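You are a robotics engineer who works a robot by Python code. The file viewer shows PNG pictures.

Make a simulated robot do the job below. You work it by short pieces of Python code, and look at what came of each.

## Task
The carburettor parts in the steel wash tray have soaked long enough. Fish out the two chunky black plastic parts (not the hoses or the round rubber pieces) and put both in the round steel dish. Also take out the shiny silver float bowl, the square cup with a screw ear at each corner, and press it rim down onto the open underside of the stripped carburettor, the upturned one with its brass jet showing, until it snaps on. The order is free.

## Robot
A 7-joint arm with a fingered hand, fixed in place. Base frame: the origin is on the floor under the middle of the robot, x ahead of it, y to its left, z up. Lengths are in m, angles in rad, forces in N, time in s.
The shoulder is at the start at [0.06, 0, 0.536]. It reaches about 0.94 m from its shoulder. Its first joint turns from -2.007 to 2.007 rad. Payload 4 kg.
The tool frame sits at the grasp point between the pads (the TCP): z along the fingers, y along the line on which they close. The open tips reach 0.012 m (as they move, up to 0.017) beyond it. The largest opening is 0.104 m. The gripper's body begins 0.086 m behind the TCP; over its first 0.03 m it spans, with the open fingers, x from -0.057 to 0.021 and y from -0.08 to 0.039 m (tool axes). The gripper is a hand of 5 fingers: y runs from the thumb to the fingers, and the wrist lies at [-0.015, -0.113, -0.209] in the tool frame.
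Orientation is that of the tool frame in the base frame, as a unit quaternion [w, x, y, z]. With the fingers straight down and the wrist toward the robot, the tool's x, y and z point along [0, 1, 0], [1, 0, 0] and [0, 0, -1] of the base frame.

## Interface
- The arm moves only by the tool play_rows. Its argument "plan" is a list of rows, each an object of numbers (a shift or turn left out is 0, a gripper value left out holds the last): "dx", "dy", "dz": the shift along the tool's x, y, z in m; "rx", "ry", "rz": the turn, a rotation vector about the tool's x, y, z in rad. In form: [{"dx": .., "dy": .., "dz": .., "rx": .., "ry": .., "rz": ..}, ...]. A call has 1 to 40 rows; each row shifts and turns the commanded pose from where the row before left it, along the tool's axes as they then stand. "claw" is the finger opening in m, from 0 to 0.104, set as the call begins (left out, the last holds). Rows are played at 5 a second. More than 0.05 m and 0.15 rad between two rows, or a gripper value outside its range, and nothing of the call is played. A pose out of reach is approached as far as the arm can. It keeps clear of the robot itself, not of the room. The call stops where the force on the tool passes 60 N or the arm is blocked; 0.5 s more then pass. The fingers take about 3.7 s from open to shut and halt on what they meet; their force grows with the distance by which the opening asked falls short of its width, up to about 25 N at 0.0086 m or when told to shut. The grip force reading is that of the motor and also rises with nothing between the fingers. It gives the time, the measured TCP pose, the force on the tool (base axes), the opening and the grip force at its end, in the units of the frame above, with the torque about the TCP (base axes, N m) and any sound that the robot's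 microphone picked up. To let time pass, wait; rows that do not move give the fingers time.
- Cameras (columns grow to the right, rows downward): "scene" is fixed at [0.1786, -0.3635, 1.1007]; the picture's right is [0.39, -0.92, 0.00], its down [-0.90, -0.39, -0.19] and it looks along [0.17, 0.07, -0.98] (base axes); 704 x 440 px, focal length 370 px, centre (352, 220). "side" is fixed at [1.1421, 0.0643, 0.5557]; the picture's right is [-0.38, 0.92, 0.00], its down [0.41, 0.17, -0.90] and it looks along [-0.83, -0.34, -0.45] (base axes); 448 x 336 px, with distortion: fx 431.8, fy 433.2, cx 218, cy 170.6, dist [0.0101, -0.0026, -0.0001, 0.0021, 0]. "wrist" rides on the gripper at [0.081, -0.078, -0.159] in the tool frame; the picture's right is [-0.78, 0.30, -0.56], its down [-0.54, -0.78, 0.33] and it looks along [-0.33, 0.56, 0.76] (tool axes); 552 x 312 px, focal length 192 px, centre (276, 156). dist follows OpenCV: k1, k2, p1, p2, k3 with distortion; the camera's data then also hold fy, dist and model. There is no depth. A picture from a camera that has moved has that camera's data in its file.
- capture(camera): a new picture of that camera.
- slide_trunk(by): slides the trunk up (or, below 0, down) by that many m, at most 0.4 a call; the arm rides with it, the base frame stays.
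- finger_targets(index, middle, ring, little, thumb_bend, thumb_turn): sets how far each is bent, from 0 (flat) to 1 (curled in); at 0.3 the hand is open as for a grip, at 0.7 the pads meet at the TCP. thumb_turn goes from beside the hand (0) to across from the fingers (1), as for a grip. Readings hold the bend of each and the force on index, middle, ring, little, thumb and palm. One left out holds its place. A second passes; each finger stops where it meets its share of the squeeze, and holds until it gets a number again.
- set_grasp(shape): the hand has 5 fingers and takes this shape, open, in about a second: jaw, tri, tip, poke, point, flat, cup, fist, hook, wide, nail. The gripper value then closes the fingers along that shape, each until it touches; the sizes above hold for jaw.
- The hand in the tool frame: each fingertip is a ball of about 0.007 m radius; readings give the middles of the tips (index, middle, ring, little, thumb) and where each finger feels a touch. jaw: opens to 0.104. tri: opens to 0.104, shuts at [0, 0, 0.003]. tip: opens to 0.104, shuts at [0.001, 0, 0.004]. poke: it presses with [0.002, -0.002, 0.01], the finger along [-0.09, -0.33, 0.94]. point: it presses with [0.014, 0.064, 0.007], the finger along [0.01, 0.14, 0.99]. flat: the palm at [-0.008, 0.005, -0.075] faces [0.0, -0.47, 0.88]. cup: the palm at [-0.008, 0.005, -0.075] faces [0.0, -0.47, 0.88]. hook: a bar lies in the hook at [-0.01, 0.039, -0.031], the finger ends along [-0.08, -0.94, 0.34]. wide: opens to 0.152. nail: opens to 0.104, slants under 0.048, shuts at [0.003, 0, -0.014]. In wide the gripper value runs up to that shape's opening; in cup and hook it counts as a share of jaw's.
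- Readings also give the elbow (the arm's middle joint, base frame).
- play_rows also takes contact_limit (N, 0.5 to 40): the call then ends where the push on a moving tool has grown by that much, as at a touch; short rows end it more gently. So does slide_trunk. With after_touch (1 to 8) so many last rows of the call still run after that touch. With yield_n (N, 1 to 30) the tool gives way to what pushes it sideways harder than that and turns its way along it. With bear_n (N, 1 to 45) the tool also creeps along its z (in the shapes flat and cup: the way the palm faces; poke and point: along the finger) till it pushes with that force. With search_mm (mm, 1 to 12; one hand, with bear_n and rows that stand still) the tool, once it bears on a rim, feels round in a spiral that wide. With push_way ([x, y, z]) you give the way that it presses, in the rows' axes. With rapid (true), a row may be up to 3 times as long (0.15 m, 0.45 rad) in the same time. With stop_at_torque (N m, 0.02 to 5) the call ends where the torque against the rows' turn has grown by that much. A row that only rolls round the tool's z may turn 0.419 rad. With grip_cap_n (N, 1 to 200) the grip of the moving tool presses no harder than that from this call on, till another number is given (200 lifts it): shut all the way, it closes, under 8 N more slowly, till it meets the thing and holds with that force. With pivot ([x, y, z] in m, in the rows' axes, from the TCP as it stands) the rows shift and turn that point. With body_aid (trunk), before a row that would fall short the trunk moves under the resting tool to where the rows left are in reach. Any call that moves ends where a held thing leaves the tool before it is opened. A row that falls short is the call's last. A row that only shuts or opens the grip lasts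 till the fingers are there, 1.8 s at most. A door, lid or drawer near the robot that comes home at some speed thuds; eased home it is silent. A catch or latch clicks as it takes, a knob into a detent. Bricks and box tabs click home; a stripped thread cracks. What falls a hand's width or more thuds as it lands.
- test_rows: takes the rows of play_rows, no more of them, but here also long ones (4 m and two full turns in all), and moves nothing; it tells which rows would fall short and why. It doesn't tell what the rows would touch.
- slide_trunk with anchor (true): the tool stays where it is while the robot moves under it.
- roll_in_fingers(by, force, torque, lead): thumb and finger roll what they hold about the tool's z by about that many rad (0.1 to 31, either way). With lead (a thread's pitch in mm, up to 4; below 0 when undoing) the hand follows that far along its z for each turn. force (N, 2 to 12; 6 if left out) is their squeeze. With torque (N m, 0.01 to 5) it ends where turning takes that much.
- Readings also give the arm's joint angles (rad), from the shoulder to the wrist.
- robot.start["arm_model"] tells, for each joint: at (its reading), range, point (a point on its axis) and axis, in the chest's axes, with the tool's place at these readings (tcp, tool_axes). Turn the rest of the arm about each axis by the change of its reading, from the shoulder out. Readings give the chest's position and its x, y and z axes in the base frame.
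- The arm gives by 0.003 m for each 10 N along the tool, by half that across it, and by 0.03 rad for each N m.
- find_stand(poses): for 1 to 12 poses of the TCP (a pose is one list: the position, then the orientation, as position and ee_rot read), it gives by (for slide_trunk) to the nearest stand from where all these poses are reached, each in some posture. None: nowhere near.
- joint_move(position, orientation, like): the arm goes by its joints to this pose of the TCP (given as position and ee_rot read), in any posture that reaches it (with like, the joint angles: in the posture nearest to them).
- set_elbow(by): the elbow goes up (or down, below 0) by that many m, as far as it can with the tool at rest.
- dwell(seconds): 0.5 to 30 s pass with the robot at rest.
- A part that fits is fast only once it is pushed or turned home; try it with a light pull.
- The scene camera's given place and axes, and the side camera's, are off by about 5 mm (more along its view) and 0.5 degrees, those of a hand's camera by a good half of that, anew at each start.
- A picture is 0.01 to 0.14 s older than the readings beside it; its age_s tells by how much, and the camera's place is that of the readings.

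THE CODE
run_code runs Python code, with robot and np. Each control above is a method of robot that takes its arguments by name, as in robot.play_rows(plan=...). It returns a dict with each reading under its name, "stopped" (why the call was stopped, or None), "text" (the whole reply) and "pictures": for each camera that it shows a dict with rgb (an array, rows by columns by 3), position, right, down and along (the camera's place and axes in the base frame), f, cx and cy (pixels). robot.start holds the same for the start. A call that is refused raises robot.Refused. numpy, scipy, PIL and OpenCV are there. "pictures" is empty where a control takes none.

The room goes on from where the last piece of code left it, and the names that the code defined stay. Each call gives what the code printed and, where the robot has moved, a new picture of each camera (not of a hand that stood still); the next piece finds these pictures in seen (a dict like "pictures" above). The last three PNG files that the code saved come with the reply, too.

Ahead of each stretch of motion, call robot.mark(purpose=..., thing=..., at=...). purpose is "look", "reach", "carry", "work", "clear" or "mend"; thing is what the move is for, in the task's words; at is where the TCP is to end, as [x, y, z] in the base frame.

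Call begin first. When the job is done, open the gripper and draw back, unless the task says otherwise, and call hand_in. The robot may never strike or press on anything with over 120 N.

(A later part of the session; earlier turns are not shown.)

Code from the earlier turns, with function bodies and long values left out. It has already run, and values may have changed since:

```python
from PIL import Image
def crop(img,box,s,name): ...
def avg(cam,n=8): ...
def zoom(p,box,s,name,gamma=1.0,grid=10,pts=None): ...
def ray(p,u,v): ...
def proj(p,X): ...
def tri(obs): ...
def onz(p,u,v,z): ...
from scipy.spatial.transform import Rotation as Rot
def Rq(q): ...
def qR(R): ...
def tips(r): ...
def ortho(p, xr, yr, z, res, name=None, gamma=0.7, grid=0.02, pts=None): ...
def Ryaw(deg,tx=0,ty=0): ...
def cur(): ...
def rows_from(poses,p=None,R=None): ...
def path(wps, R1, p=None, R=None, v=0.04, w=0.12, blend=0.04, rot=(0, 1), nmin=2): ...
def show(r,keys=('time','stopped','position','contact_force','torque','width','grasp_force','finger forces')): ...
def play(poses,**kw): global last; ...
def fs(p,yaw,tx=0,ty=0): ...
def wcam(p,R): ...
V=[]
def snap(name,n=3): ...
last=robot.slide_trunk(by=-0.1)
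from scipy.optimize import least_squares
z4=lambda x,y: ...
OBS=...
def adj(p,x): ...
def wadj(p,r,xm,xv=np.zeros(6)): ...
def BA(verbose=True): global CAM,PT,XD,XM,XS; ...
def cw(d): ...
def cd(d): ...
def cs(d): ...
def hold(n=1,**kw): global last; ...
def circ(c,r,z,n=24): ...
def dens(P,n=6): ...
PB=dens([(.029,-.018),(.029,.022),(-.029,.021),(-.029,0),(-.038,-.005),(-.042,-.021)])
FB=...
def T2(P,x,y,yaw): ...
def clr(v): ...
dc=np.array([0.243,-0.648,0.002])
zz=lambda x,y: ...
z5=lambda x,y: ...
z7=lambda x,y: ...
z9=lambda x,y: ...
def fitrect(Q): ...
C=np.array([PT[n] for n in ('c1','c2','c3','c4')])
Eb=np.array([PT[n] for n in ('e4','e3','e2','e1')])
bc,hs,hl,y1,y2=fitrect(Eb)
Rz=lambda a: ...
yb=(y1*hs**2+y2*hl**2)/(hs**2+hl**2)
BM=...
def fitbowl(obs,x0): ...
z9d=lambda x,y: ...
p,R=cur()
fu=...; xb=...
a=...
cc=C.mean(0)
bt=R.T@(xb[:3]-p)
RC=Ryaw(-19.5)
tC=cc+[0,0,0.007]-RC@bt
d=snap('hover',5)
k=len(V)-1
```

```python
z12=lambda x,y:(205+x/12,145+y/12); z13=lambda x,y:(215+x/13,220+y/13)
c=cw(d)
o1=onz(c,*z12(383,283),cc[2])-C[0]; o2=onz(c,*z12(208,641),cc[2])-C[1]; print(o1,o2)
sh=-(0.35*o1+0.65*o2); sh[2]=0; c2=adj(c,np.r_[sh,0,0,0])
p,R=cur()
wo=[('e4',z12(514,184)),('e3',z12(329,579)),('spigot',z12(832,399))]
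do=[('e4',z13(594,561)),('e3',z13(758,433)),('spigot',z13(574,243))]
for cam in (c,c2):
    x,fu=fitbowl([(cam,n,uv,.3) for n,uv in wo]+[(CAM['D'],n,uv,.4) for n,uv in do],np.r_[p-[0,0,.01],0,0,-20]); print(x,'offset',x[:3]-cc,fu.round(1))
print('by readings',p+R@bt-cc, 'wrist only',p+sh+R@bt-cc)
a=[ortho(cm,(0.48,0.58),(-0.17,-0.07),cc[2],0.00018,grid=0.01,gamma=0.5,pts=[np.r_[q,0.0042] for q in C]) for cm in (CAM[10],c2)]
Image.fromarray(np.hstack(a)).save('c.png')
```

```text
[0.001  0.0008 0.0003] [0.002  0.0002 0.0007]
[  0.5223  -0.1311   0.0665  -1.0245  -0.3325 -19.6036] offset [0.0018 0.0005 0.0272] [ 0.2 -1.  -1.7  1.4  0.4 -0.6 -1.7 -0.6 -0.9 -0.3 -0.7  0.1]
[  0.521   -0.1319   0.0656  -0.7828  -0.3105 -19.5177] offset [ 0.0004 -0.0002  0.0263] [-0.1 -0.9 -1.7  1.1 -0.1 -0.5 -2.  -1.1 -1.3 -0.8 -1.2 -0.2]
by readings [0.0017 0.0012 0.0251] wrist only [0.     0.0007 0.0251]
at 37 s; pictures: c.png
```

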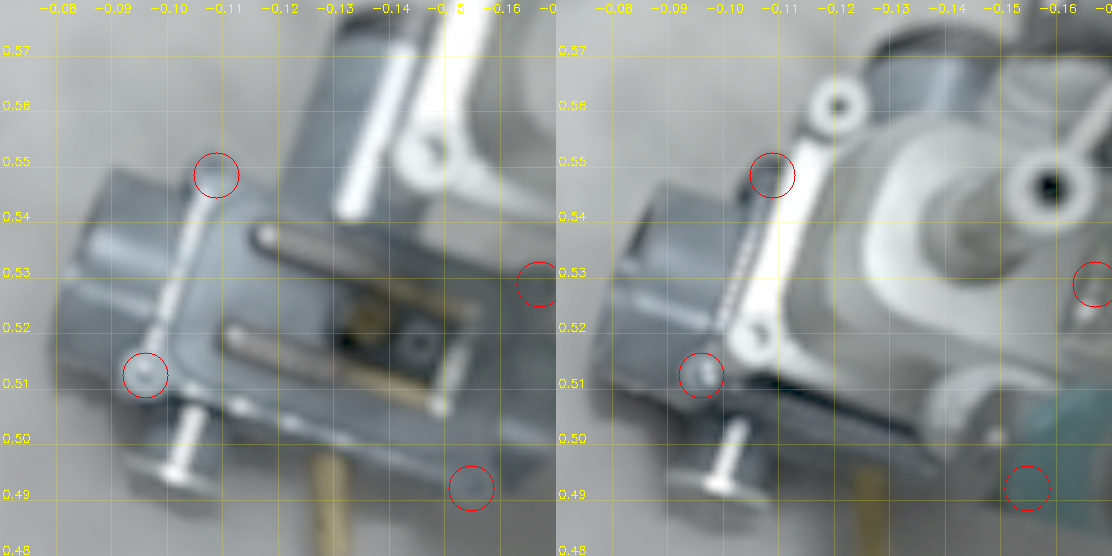

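```python
p,R=cur(); R1=Rz(0.5)@R; o=np.array([-0.0004,-0.0003,0])
play([(p+o+[0,0,-z],R1) for z in (0.004,0.008,0.011,0.0135,0.0155,0.017,0.0185,0.020,0.0215,0.023)],contact_limit=4)
print(last['text'])
d=snap('touch',5)
zoom(d['w'],(205,135,305,235),10,'a.png',0.6,10,proj(cw(d),C))
zoom(d['d'],(215,220,290,300),13,'b.png',0.6,10)
```

```text
{'time': 38.7, 'stopped': "stopped in row 8: the force on the tool changed by as much as was asked; the commanded pose now lies on the row's line, as far along as the tool got", 'position': [0.5222, -0.1339, 0.059], 'contact_force': [-0.1, 0.7, 1.0], 'torque': [0.0, 0.01, 0.0], 'width': 0.0285, 'grasp_force': 19.9, 'finger forces': [9.1, 8.6, 0.0, 0.1, 18.9, 0.0]} yaw -19.4 z [-0.0012  0.0016 -1.    ]
time: 38.7
position: [0.5222, -0.1339, 0.059]
ee_rot: [-0.001, 0.816, 0.578, 0.0]
contact_force: [-0.1, 0.7, 1.0]
torque: [0.0, 0.01, 0.0]
width: 0.0285
grasp_force: 19.9
shape: tri
bend: [0.6, 0.6, 1.0, 1.0, 0.58, 1.0]
finger forces: [9.1, 8.6, 0.0, 0.1, 18.9, 0.0]
fingertips: [[0.0093, 0.0214, 0.0028], [-0.0079, 0.0199, 0.0025], [-0.0246, -0.0039, -0.0644], [-0.0366, -0.0055, -0.0717], [0.0009, -0.0232, 0.0036]]
touch: [[0.0082, 0.0158, 0.0042], [-0.0076, 0.0164, 0.0037], -, -, [0.0018, -0.0172, 0.0025]]
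joint angles: [0.695, 1.11, 0.436, 1.922, 0.428, -0.548, -0.728]
elbow: [0.3019, -0.2007, 0.591]
joints allow a turn about the tool's z of: [5.934, -3.665]
trunk travel left (down, up): [-0.014, 0.976]
chest position: [-0.0002, -0.0007, 0.4342]
chest axes: [[1.0, 0.0, -0.0021], [0.0, 1.0, -0.0004], [0.0021, 0.0004, 1.0]]
heard: snap
stopped in row 8: the force on the tool changed by as much as was asked; the commanded pose now lies on the row's line, as far along as the tool got
at 39 s; pictures: scene, wrist, side, a.png, b.png
```

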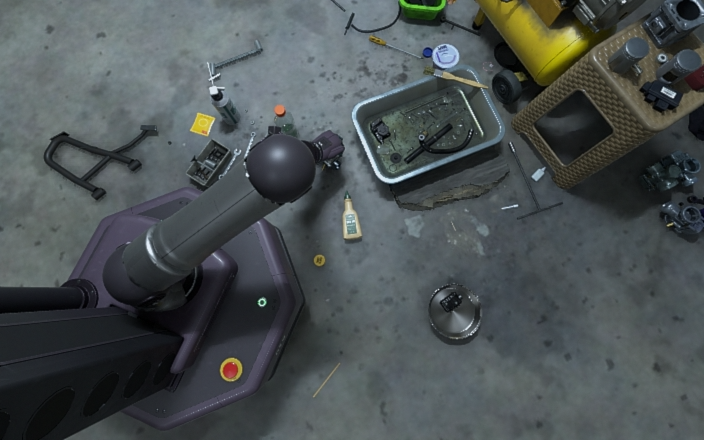

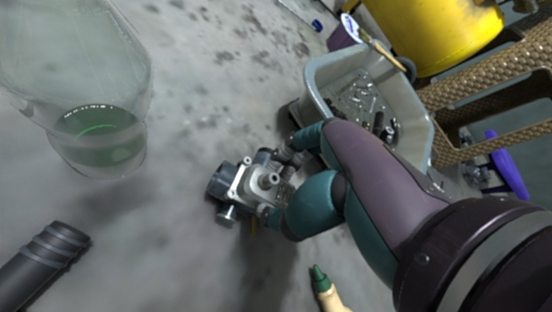

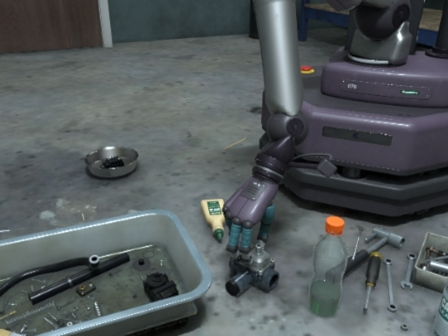

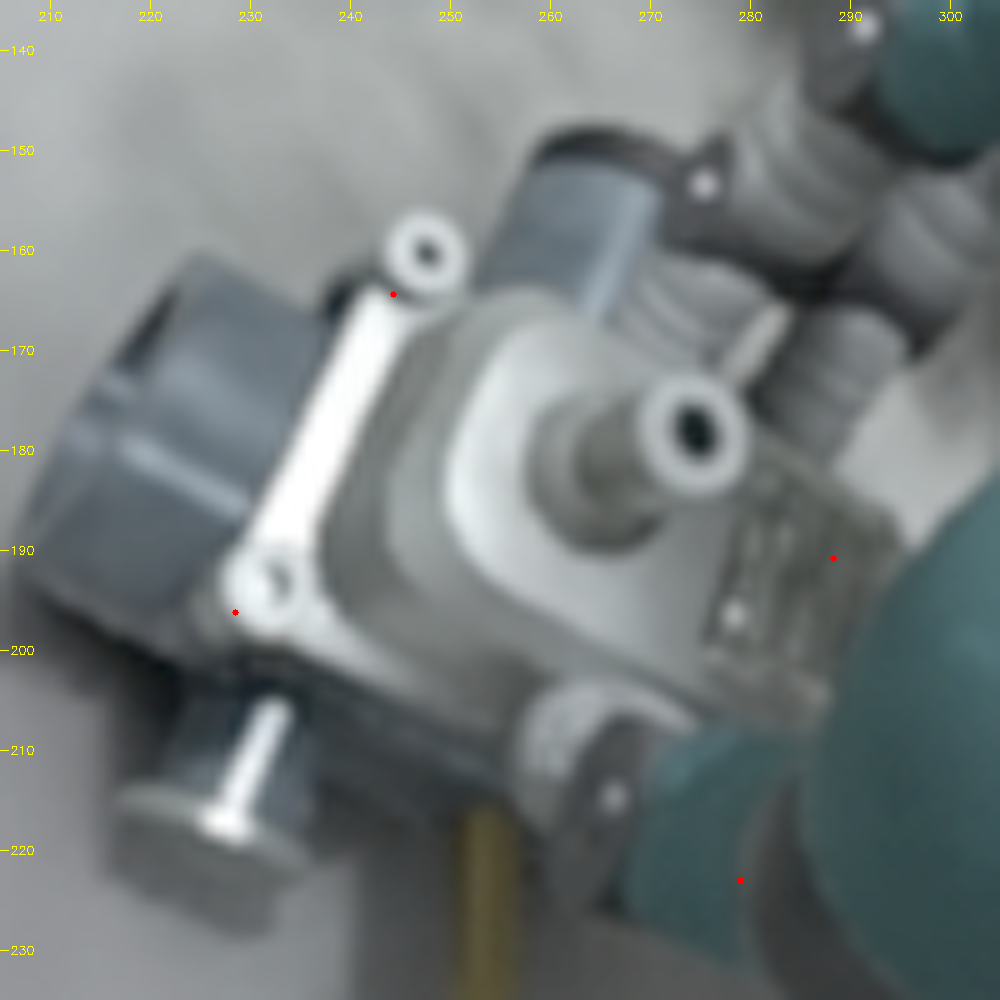

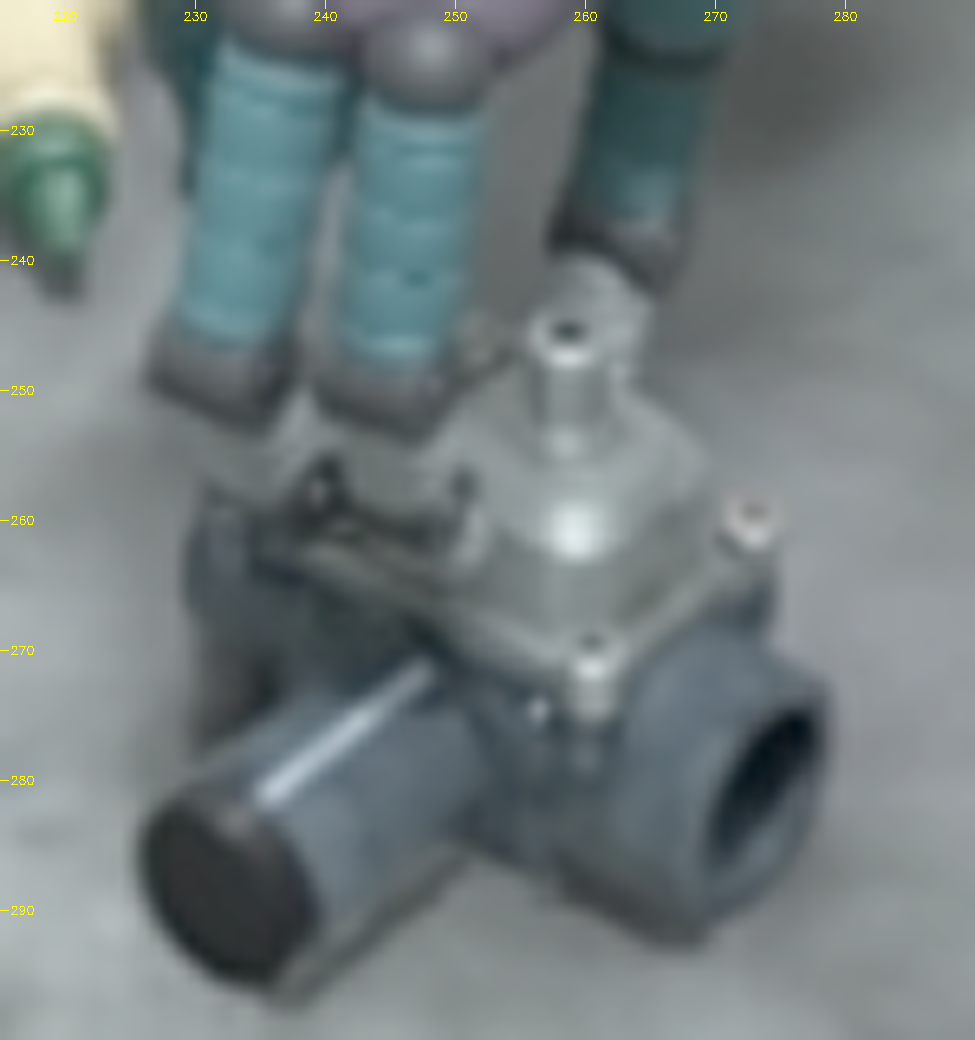

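```python
p,R=cur()
robot.mark(purpose='work',thing='press the float bowl home on the carburettor and check it with a light pull',at=p.tolist())
hold(6,bear_n=14); print(last['text'])
d1=snap('pressed',3)
p1,R=cur()
last=robot.play_rows(plan=[dict(dz=-0.002)]*4+[dict(dz=0)]*3,contact_limit=22); print(last['text'])
d2=snap('pulled',3)
zoom(d1['d'],(215,220,290,300),10,'a.png',0.6,10)
zoom(d2['d'],(215,220,290,300),10,'b.png',0.6,10)
Image.fromarray(np.hstack([np.array(Image.open('a.png')),np.array(Image.open('b.png'))])).save('a.png')
zoom(d2['w'],(205,135,305,235),10,'b.png',0.6,10)
```

```text
{'time': 40.0, 'stopped': None, 'position': [0.5232, -0.1334, 0.0581], 'contact_force': [-3.3, 0.6, 13.3], 'torque': [0.05, 0.1, 0.03], 'width': 0.0291, 'grasp_force': 20.0, 'finger forces': [9.6, 9.2, 0.0, 0.0, 22.8, 0.1]} yaw -19.4 z [ 0.  0. -1.]
time: 40.0
position: [0.5232, -0.1334, 0.0581]
ee_rot: [0.0, 0.816, 0.578, 0.0]
contact_force: [-3.3, 0.6, 13.3]
mean force: [-2.82, 0.9, 10.7]
torque: [0.05, 0.1, 0.03]
width: 0.0291
grasp_force: 20.0
shape: tri
bend: [0.6, 0.6, 1.0, 1.0, 0.58, 1.0]
finger forces: [9.6, 9.2, 0.0, 0.0, 22.8, 0.1]
fingertips: [[0.0088, 0.0202, 0.003], [-0.0079, 0.0199, 0.0025], [-0.0246, -0.0039, -0.0644], [-0.0366, -0.0055, -0.0717], [0.0001, -0.0226, 0.0037]]
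touch: [[0.0088, 0.0162, 0.0041], [-0.0077, 0.016, 0.0026], -, -, [0.001, -0.0184, 0.0031]]
joint angles: [0.693, 1.115, 0.436, 1.918, 0.426, -0.548, -0.726]
elbow: [0.3027, -0.2013, 0.587]
joints allow a turn about the tool's z of: [5.934, -3.665]
trunk travel left (down, up): [-0.014, 0.976]
chest position: [-0.0004, -0.0, 0.4345]
chest axes: [[1.0, 0.0, -0.0012], [0.0, 1.0, -0.0006], [0.0012, 0.0006, 1.0]]
time: 41.6
position: [0.5211, -0.1305, 0.061]
ee_rot: [-0.001, 0.816, 0.578, 0.0]
contact_force: [-0.4, 0.0, -3.3]
mean force: [-0.02, -0.11, -2.93]
torque: [-0.01, 0.05, -0.01]
width: 0.0287
grasp_force: 19.7
shape: tri
bend: [0.6, 0.59, 1.0, 1.0, 0.58, 1.0]
finger forces: [9.2, 8.3, 0.0, 0.1, 17.5, 0.0]
fingertips: [[0.009, 0.0216, 0.0042], [-0.0098, 0.021, 0.004], [-0.0246, -0.0039, -0.0644], [-0.0366, -0.0055, -0.0717], [0.0001, -0.0226, 0.0037]]
touch: [[0.0087, 0.0158, 0.0037], [-0.0085, 0.0165, 0.0039], -, -, [0.0004, -0.0184, 0.0028]]
joint angles: [0.689, 1.103, 0.435, 1.927, 0.431, -0.548, -0.723]
elbow: [0.3001, -0.1971, 0.5915]
joints allow a turn about the tool's z of: [5.934, -3.665]
trunk travel left (down, up): [-0.014, 0.976]
chest position: [-0.0, 0.0001, 0.4355]
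chest axes: [[1.0, 0.0, -0.0024], [0.0, 1.0, -0.0003], [0.0024, 0.0003, 1.0]]
at 42 s; pictures: scene, wrist, side, a.png, b.png
```

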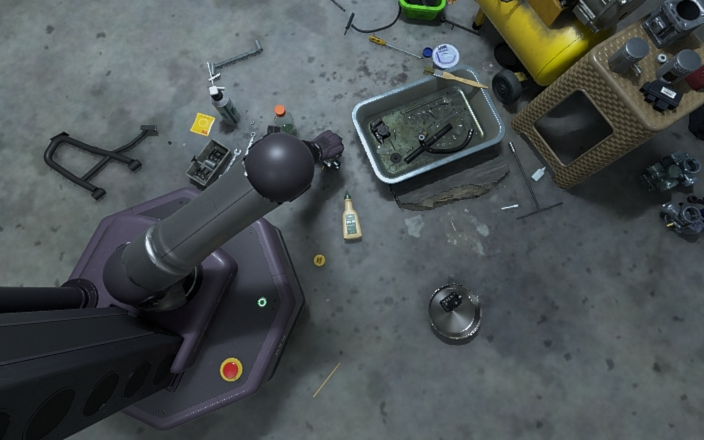

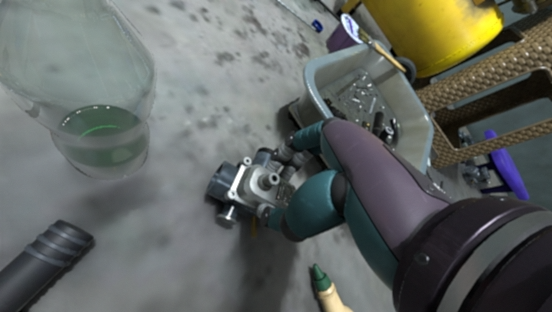

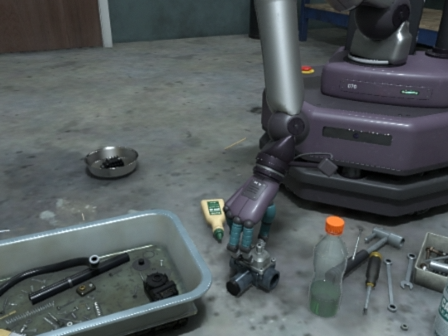

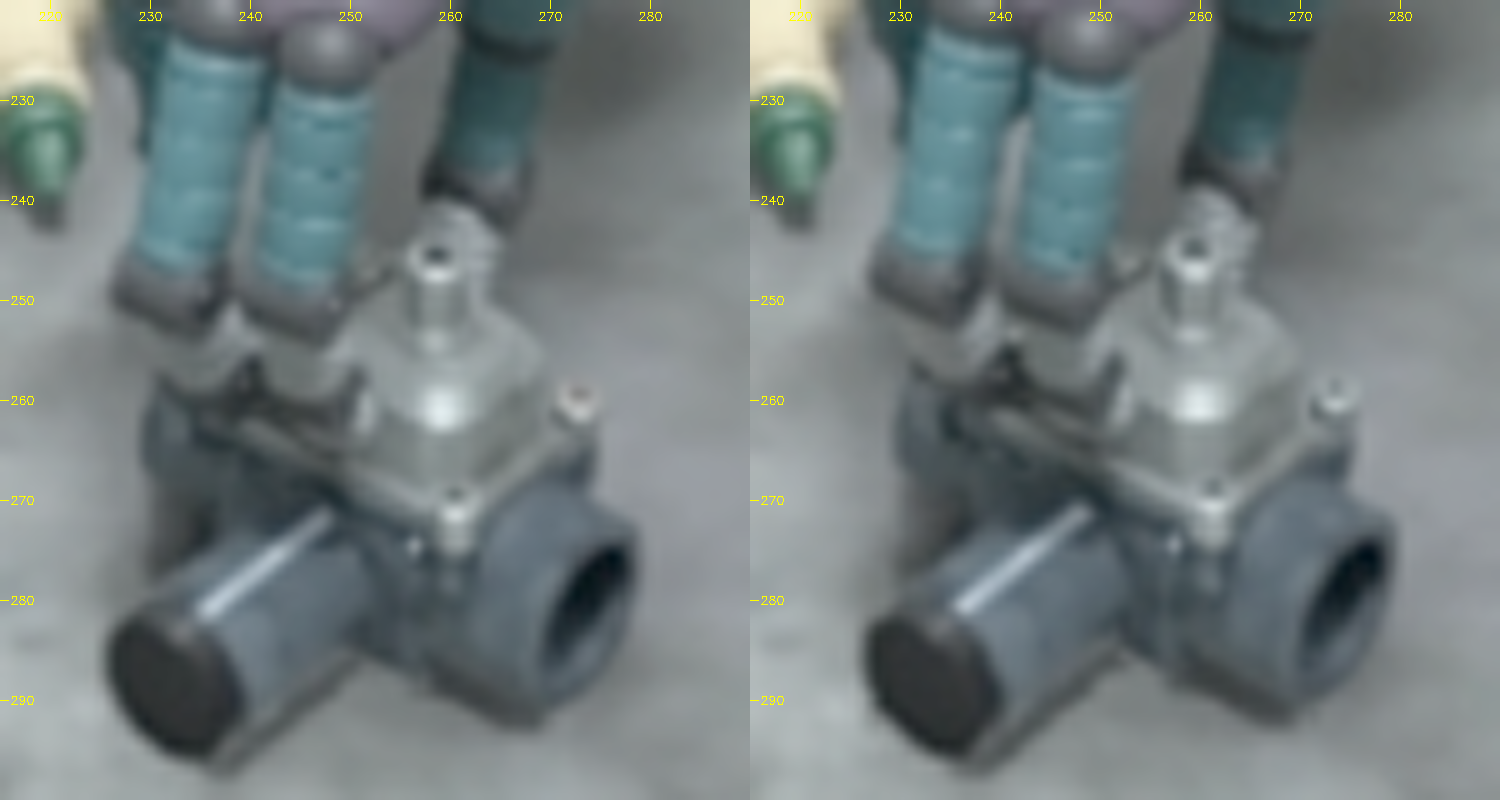

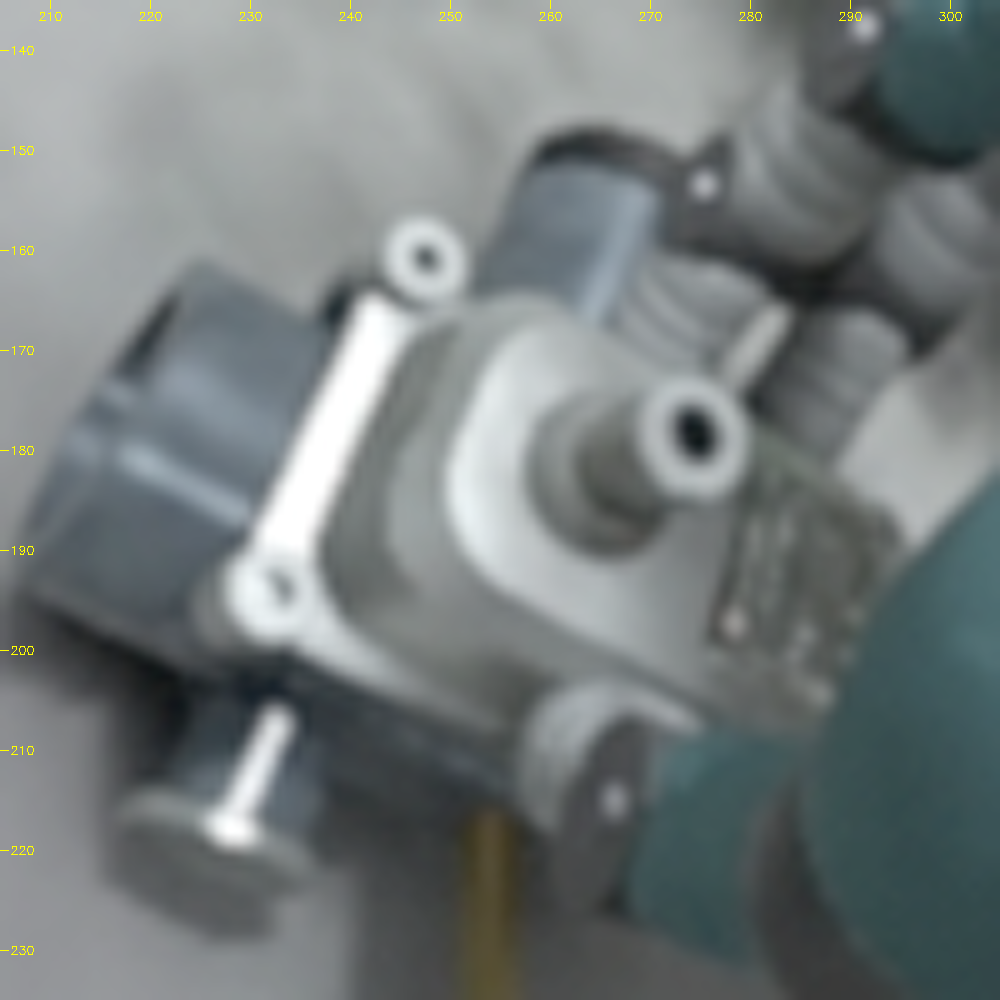

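```python
cS=cs(d2)
a=[ortho(c,(0.59,0.71),(-0.31,-0.19),0.047,0.0002,grid=0.01,gamma=0.5) for c in (cS,CAM[7],CAM[3],CAM[8])]
Image.fromarray(np.vstack([np.hstack(a[:2]),np.hstack(a[2:])])).save('c.png')
zoom(V[8]['w'],(160,170,280,305),8,'a.png',0.45,10)
a=[ortho(c,(0.52,0.76),(-0.36,-0.14),z,0.0005,grid=0.02,gamma=0.7) for z in (0.09,0.10) for c in (cS,CAM[7],cd(d2))]
Image.fromarray(np.vstack([np.hstack(a[:3]),np.hstack(a[3:])])).save('b.png')
```

```text
at 42 s; pictures: c.png, a.png, b.png
```

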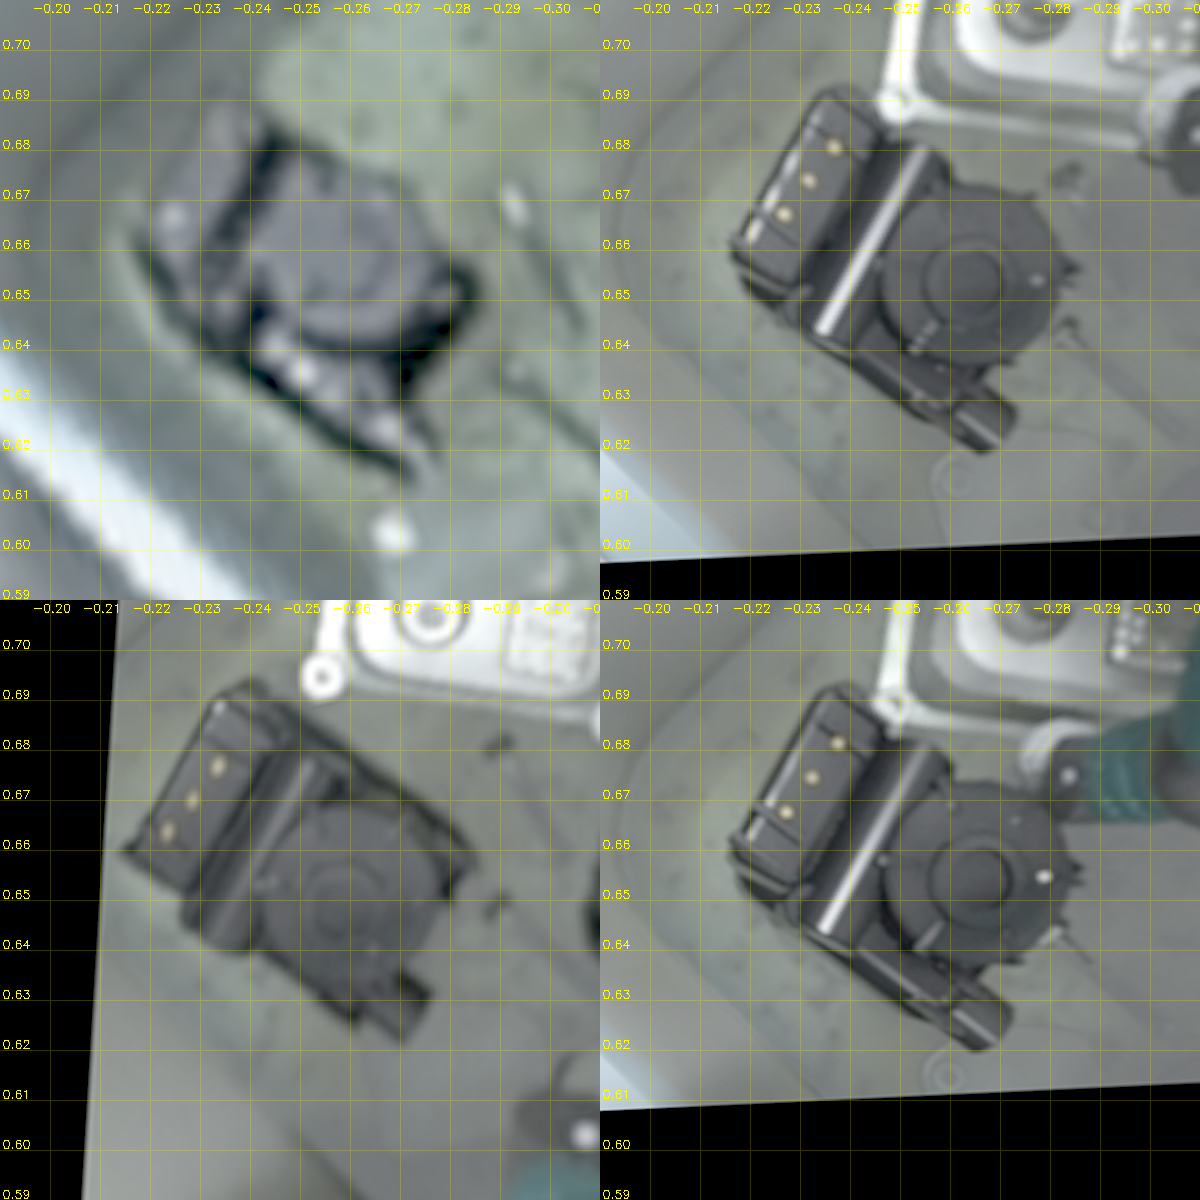

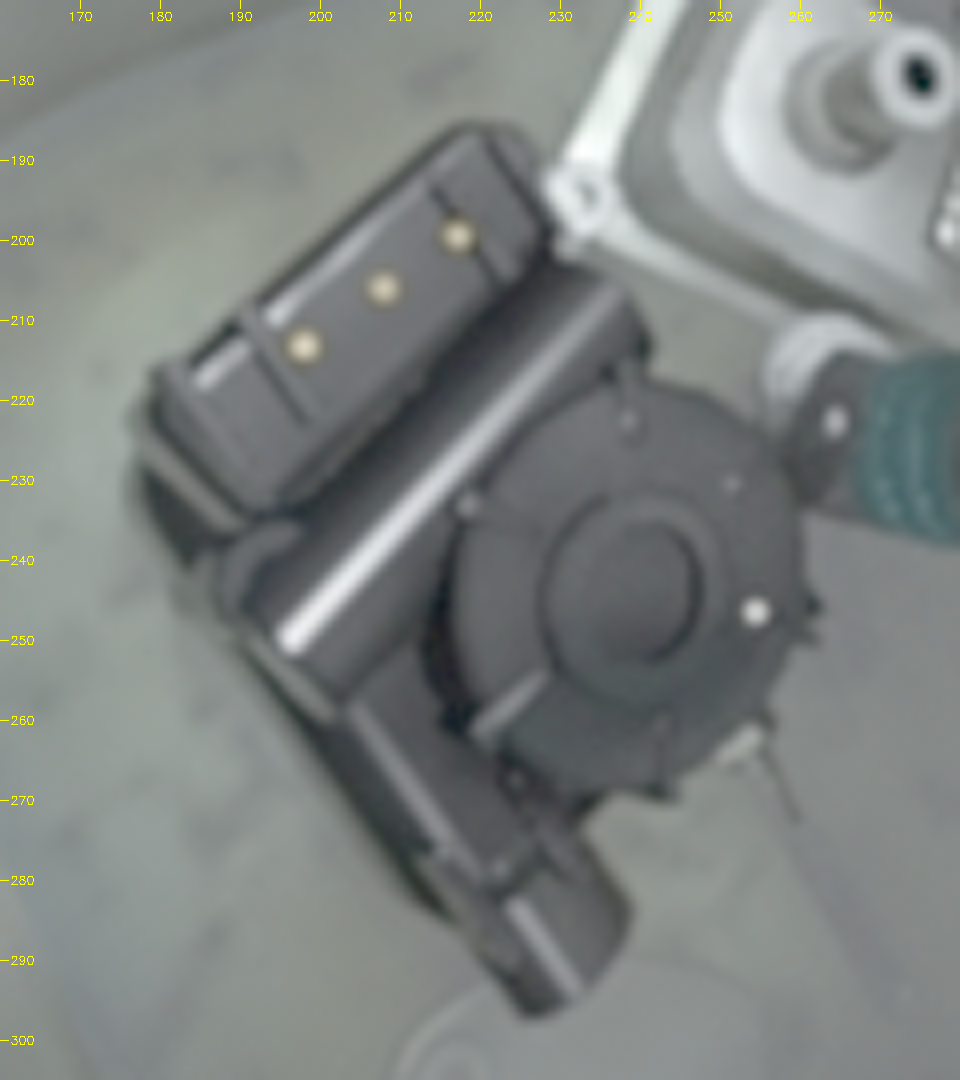

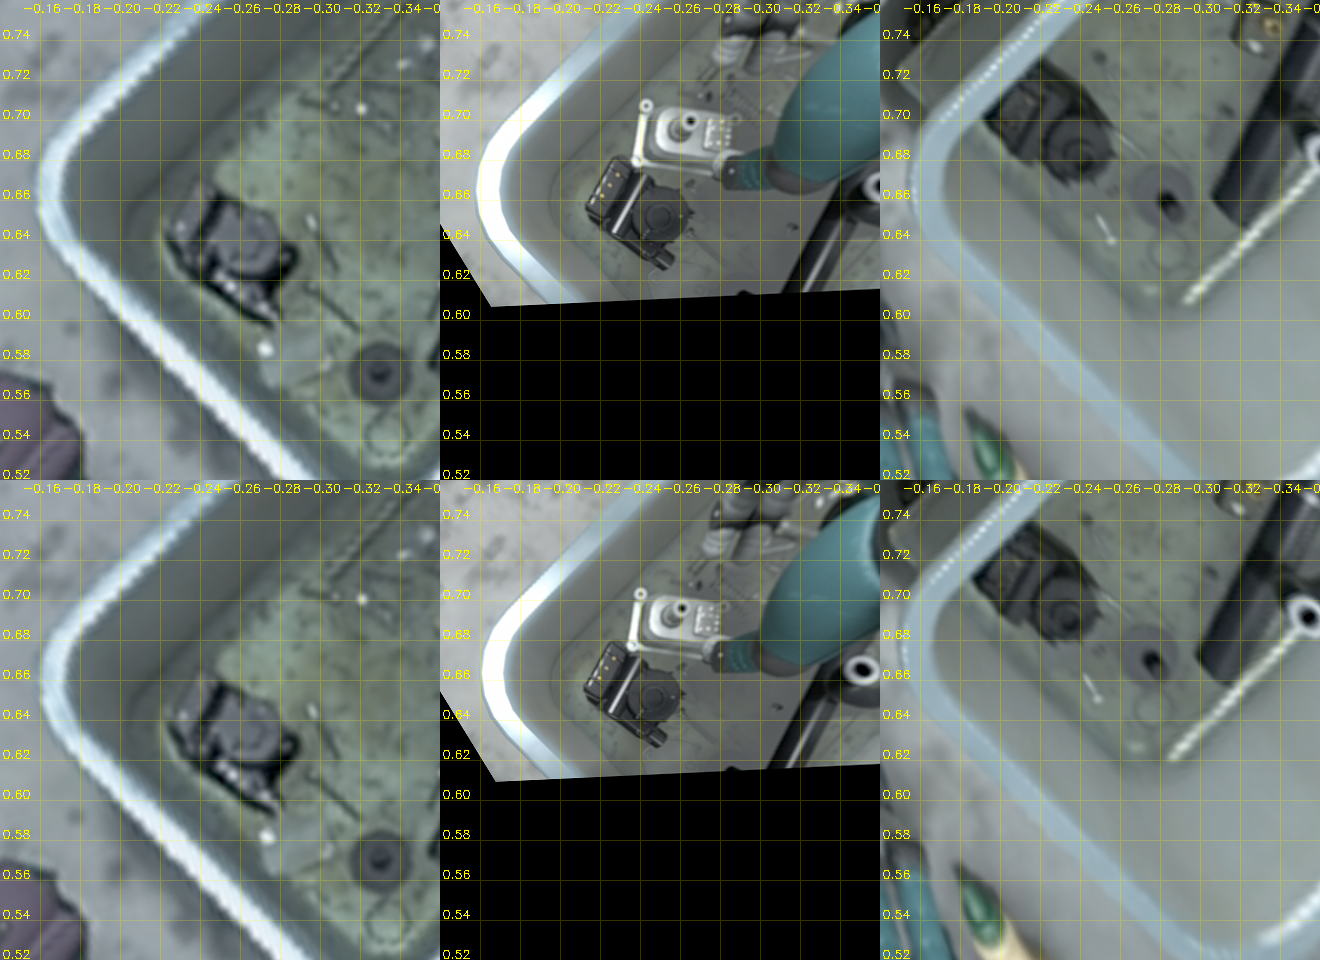

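```python
p,R=cur()
robot.mark(purpose='clear',thing='float bowl on the carburettor',at=(p-[0,0,0.002]).tolist())
last=robot.play_rows(plan=[dict(dz=0.0013),dict(dz=0.001)]); show(last)
hold(1,claw=0.054); print([l for l in last['text'].split('\n') if 'heard' in l])
RB=Ryaw(-36.5,3,0); gB=np.array([0.6582,-0.2507,0.043])+0.0015*np.array([0.804,-0.595,0])
robot.mark(purpose='reach',thing='second black plastic part',at=gB.tolist())
p,R=cur()
pp=path([[p[0],p[1],0.135],gB+[0,0,0.095],gB+[0,0,0.045]],RB,v=0.025,blend=0.035,rot=(0.2,0.8))
t=robot.test_rows(plan=rows_from(pp))['text']; print(len(pp),t)
if t.startswith('every') and last['width']>0.05:
    play(pp); d=snap('overB')
    Tt=tips(last)[[0,1,4]]
    zoom(d['w'],(170,100,350,290),5,'a.png',0.55,20,proj(cw(d),np.vstack([PT['Bpin'],Tt-[0,0,0.045]])))
    zoom(d['d'],(110,190,290,320),6,'b.png',0.6,10,proj(cd(d),Tt))
```

```text
{'time': 42.3, 'stopped': None, 'position': [0.5212, -0.1321, 0.0597], 'contact_force': [-0.4, -0.3, -0.5], 'torque': [-0.02, 0.02, 0.03], 'width': 0.0287, 'grasp_force': 19.7, 'finger forces': [9.2, 8.2, 0.0, 0.1, 18.2, 0.0]} yaw -19.4 z [ 0.  0. -1.]
{'time': 43.8, 'stopped': None, 'position': [0.5207, -0.1324, 0.0594], 'contact_force': [0.1, 0.4, -0.1], 'torque': [0.02, 0.0, 0.03], 'width': 0.0538, 'grasp_force': 0.0, 'finger forces': [0.0, 0.0, 0.0, 0.1, 0.0, 0.0]} yaw -19.4 z [ 0.  0. -1.]
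[]
14 every row is in reach
fingertips at the last pose, as now bent (base frame): [[0.693, -0.265, 0.083], [0.683, -0.278, 0.083], [0.642, -0.269, 0.145], [0.635, -0.278, 0.151], [0.632, -0.231, 0.087]]
{'time': 47.2, 'stopped': None, 'position': [0.6603, -0.2512, 0.0878], 'contact_force': [-0.2, -0.3, 0.1], 'torque': [-0.02, -0.01, -0.03], 'width': 0.0538, 'grasp_force': 0.1, 'finger forces': [0.0, 0.1, 0.0, 0.0, 0.0, 0.0]} yaw -36.1 z [-0.0423  0.0346 -0.9985]
at 47 s; pictures: scene, wrist, side, a.png, b.png
```

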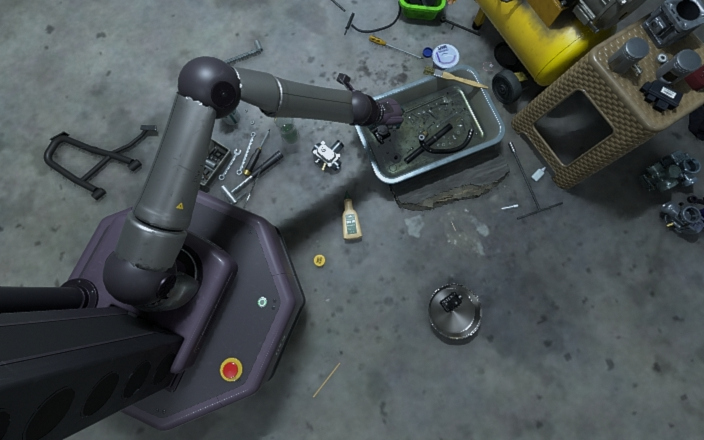

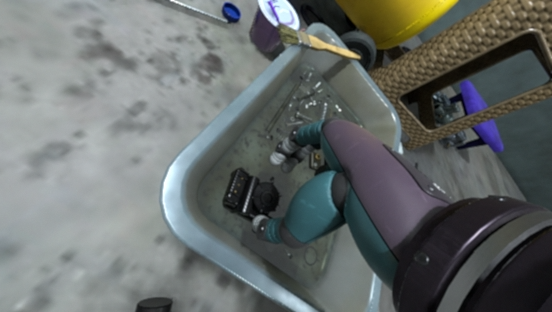

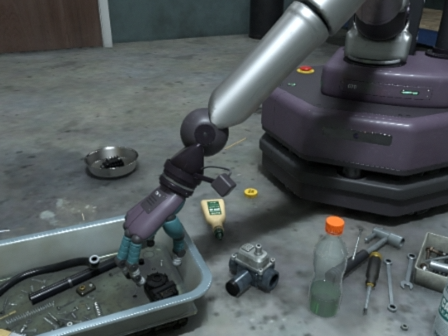

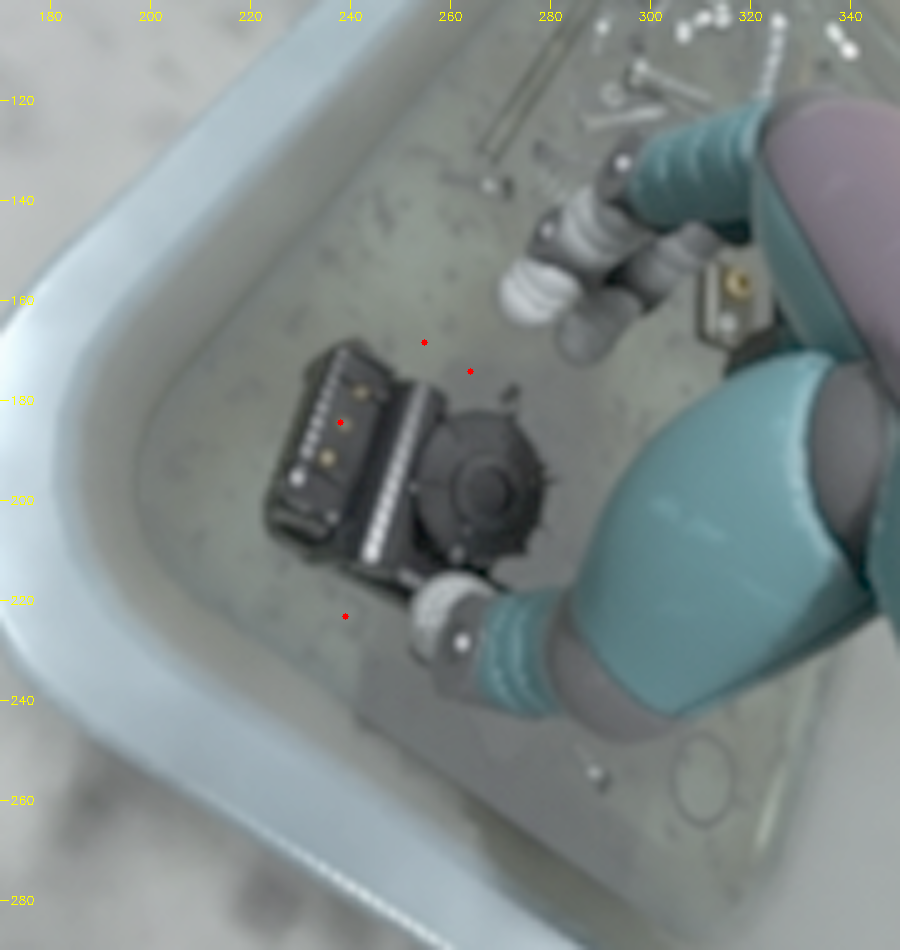

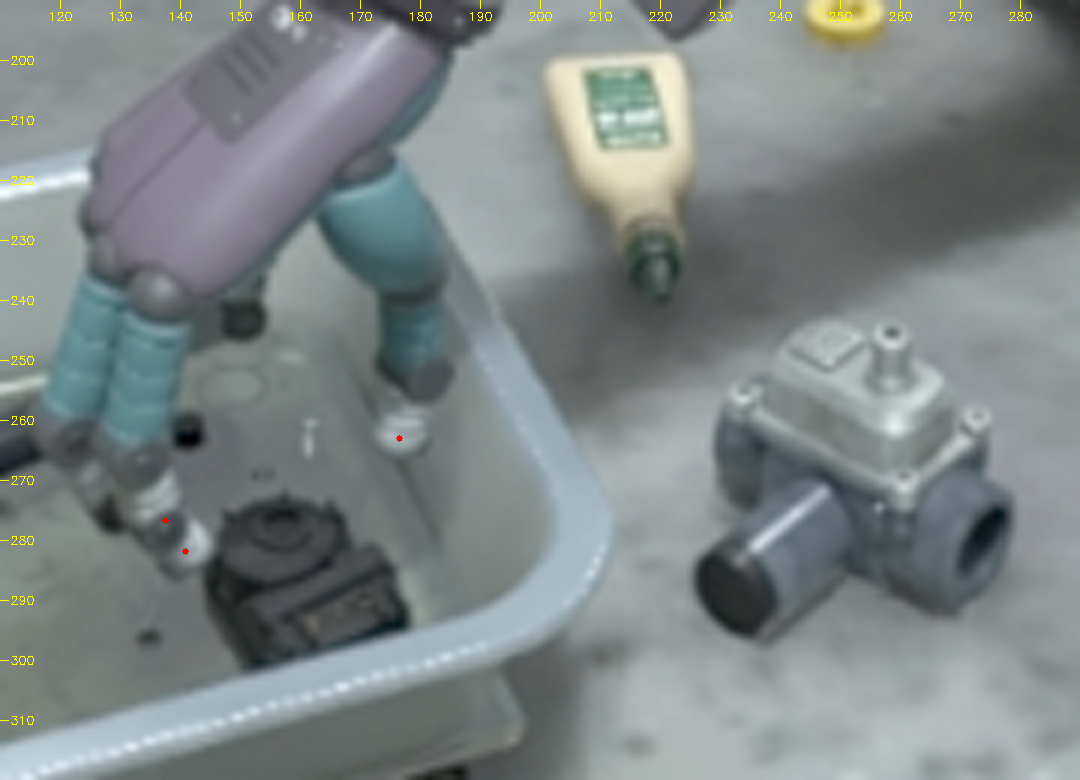

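```python
play(path([gB+[-0.0003,0.0003,0]],RB,v=0.008),contact_limit=3); print([l for l in last['text'].split('\n') if 'touch' in l or 'heard' in l])
if last['position'][2]<0.047:
    hold(1,claw=0.0,grip_cap_n=18); print(last['text'])
d=snap('atB')
zoom(d['w'],(170,100,350,290),5,'a.png',0.55,20,proj(cw(d),PT['Bpin']))
Rn=cur()[1]
fp=[np.r_[q,0] for q in T2(PB,dc[0]-0.002,dc[1]-0.023,-32)]+[np.r_[T2(f[:2],dc[0]-0.002,dc[1]-0.023,-32)[0],0,f[2]] for f in FB[:3]]+[np.r_[0.2425,-0.647,0,0.063]]
ortho(cs(d),(0.15,0.33),(-0.745,-0.565),0.03,0.0002,'b.png',grid=0.02,pts=fp)
```

```text
{'time': 49.7, 'stopped': None, 'position': [0.6603, -0.2518, 0.0426], 'contact_force': [0.4, 0.0, 0.3], 'torque': [0.04, 0.03, -0.03], 'width': 0.0538, 'grasp_force': 0.1, 'finger forces': [0.1, 0.0, 0.0, 0.1, 0.1, 0.0]} yaw -36.8 z [-0.0411  0.0241 -0.9989]
[]
{'time': 51.2, 'stopped': None, 'position': [0.6605, -0.2518, 0.0429], 'contact_force': [0.0, -0.1, -0.3], 'torque': [-0.01, 0.04, 0.03], 'width': 0.0398, 'grasp_force': 17.8, 'finger forces': [8.2, 8.0, 0.0, 0.0, 16.2, 0.0]} yaw -36.8 z [-0.0411  0.0241 -0.9989]
time: 51.2
position: [0.6605, -0.2518, 0.0429]
ee_rot: [-0.02, 0.894, 0.448, -0.013]
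contact_force: [0.0, -0.1, -0.3]
mean force: [-0.04, 0.02, -0.12]
torque: [-0.01, 0.04, 0.03]
width: 0.0398
grasp_force: 17.8
shape: tri
bend: [0.55, 0.55, 0.99, 1.0, 0.55, 1.0]
finger forces: [8.2, 8.0, 0.0, 0.0, 16.2, 0.0]
fingertips: [[0.0095, 0.0266, 0.0034], [-0.0085, 0.028, 0.004], [-0.0253, -0.0069, -0.0608], [-0.0364, -0.0089, -0.067], [0.0008, -0.0293, 0.0036]]
touch: [[0.0085, 0.0219, 0.0039], [-0.0083, 0.0223, 0.0044], -, -, [0.0001, -0.0245, 0.0032]]
joint angles: [0.093, 1.34, -0.485, 1.22, 1.211, 0.18, -0.602]
elbow: [0.398, -0.0332, 0.5162]
joints allow a turn about the tool's z of: [0.0, -1.571]
trunk travel left (down, up): [-0.014, 0.976]
chest position: [0.0001, 0.0003, 0.4351]
chest axes: [[1.0, 0.0, -0.0028], [0.0, 1.0, -0.0006], [0.0028, 0.0006, 1.0]]
at 51 s; pictures: scene, wrist, side, a.png, b.png
```

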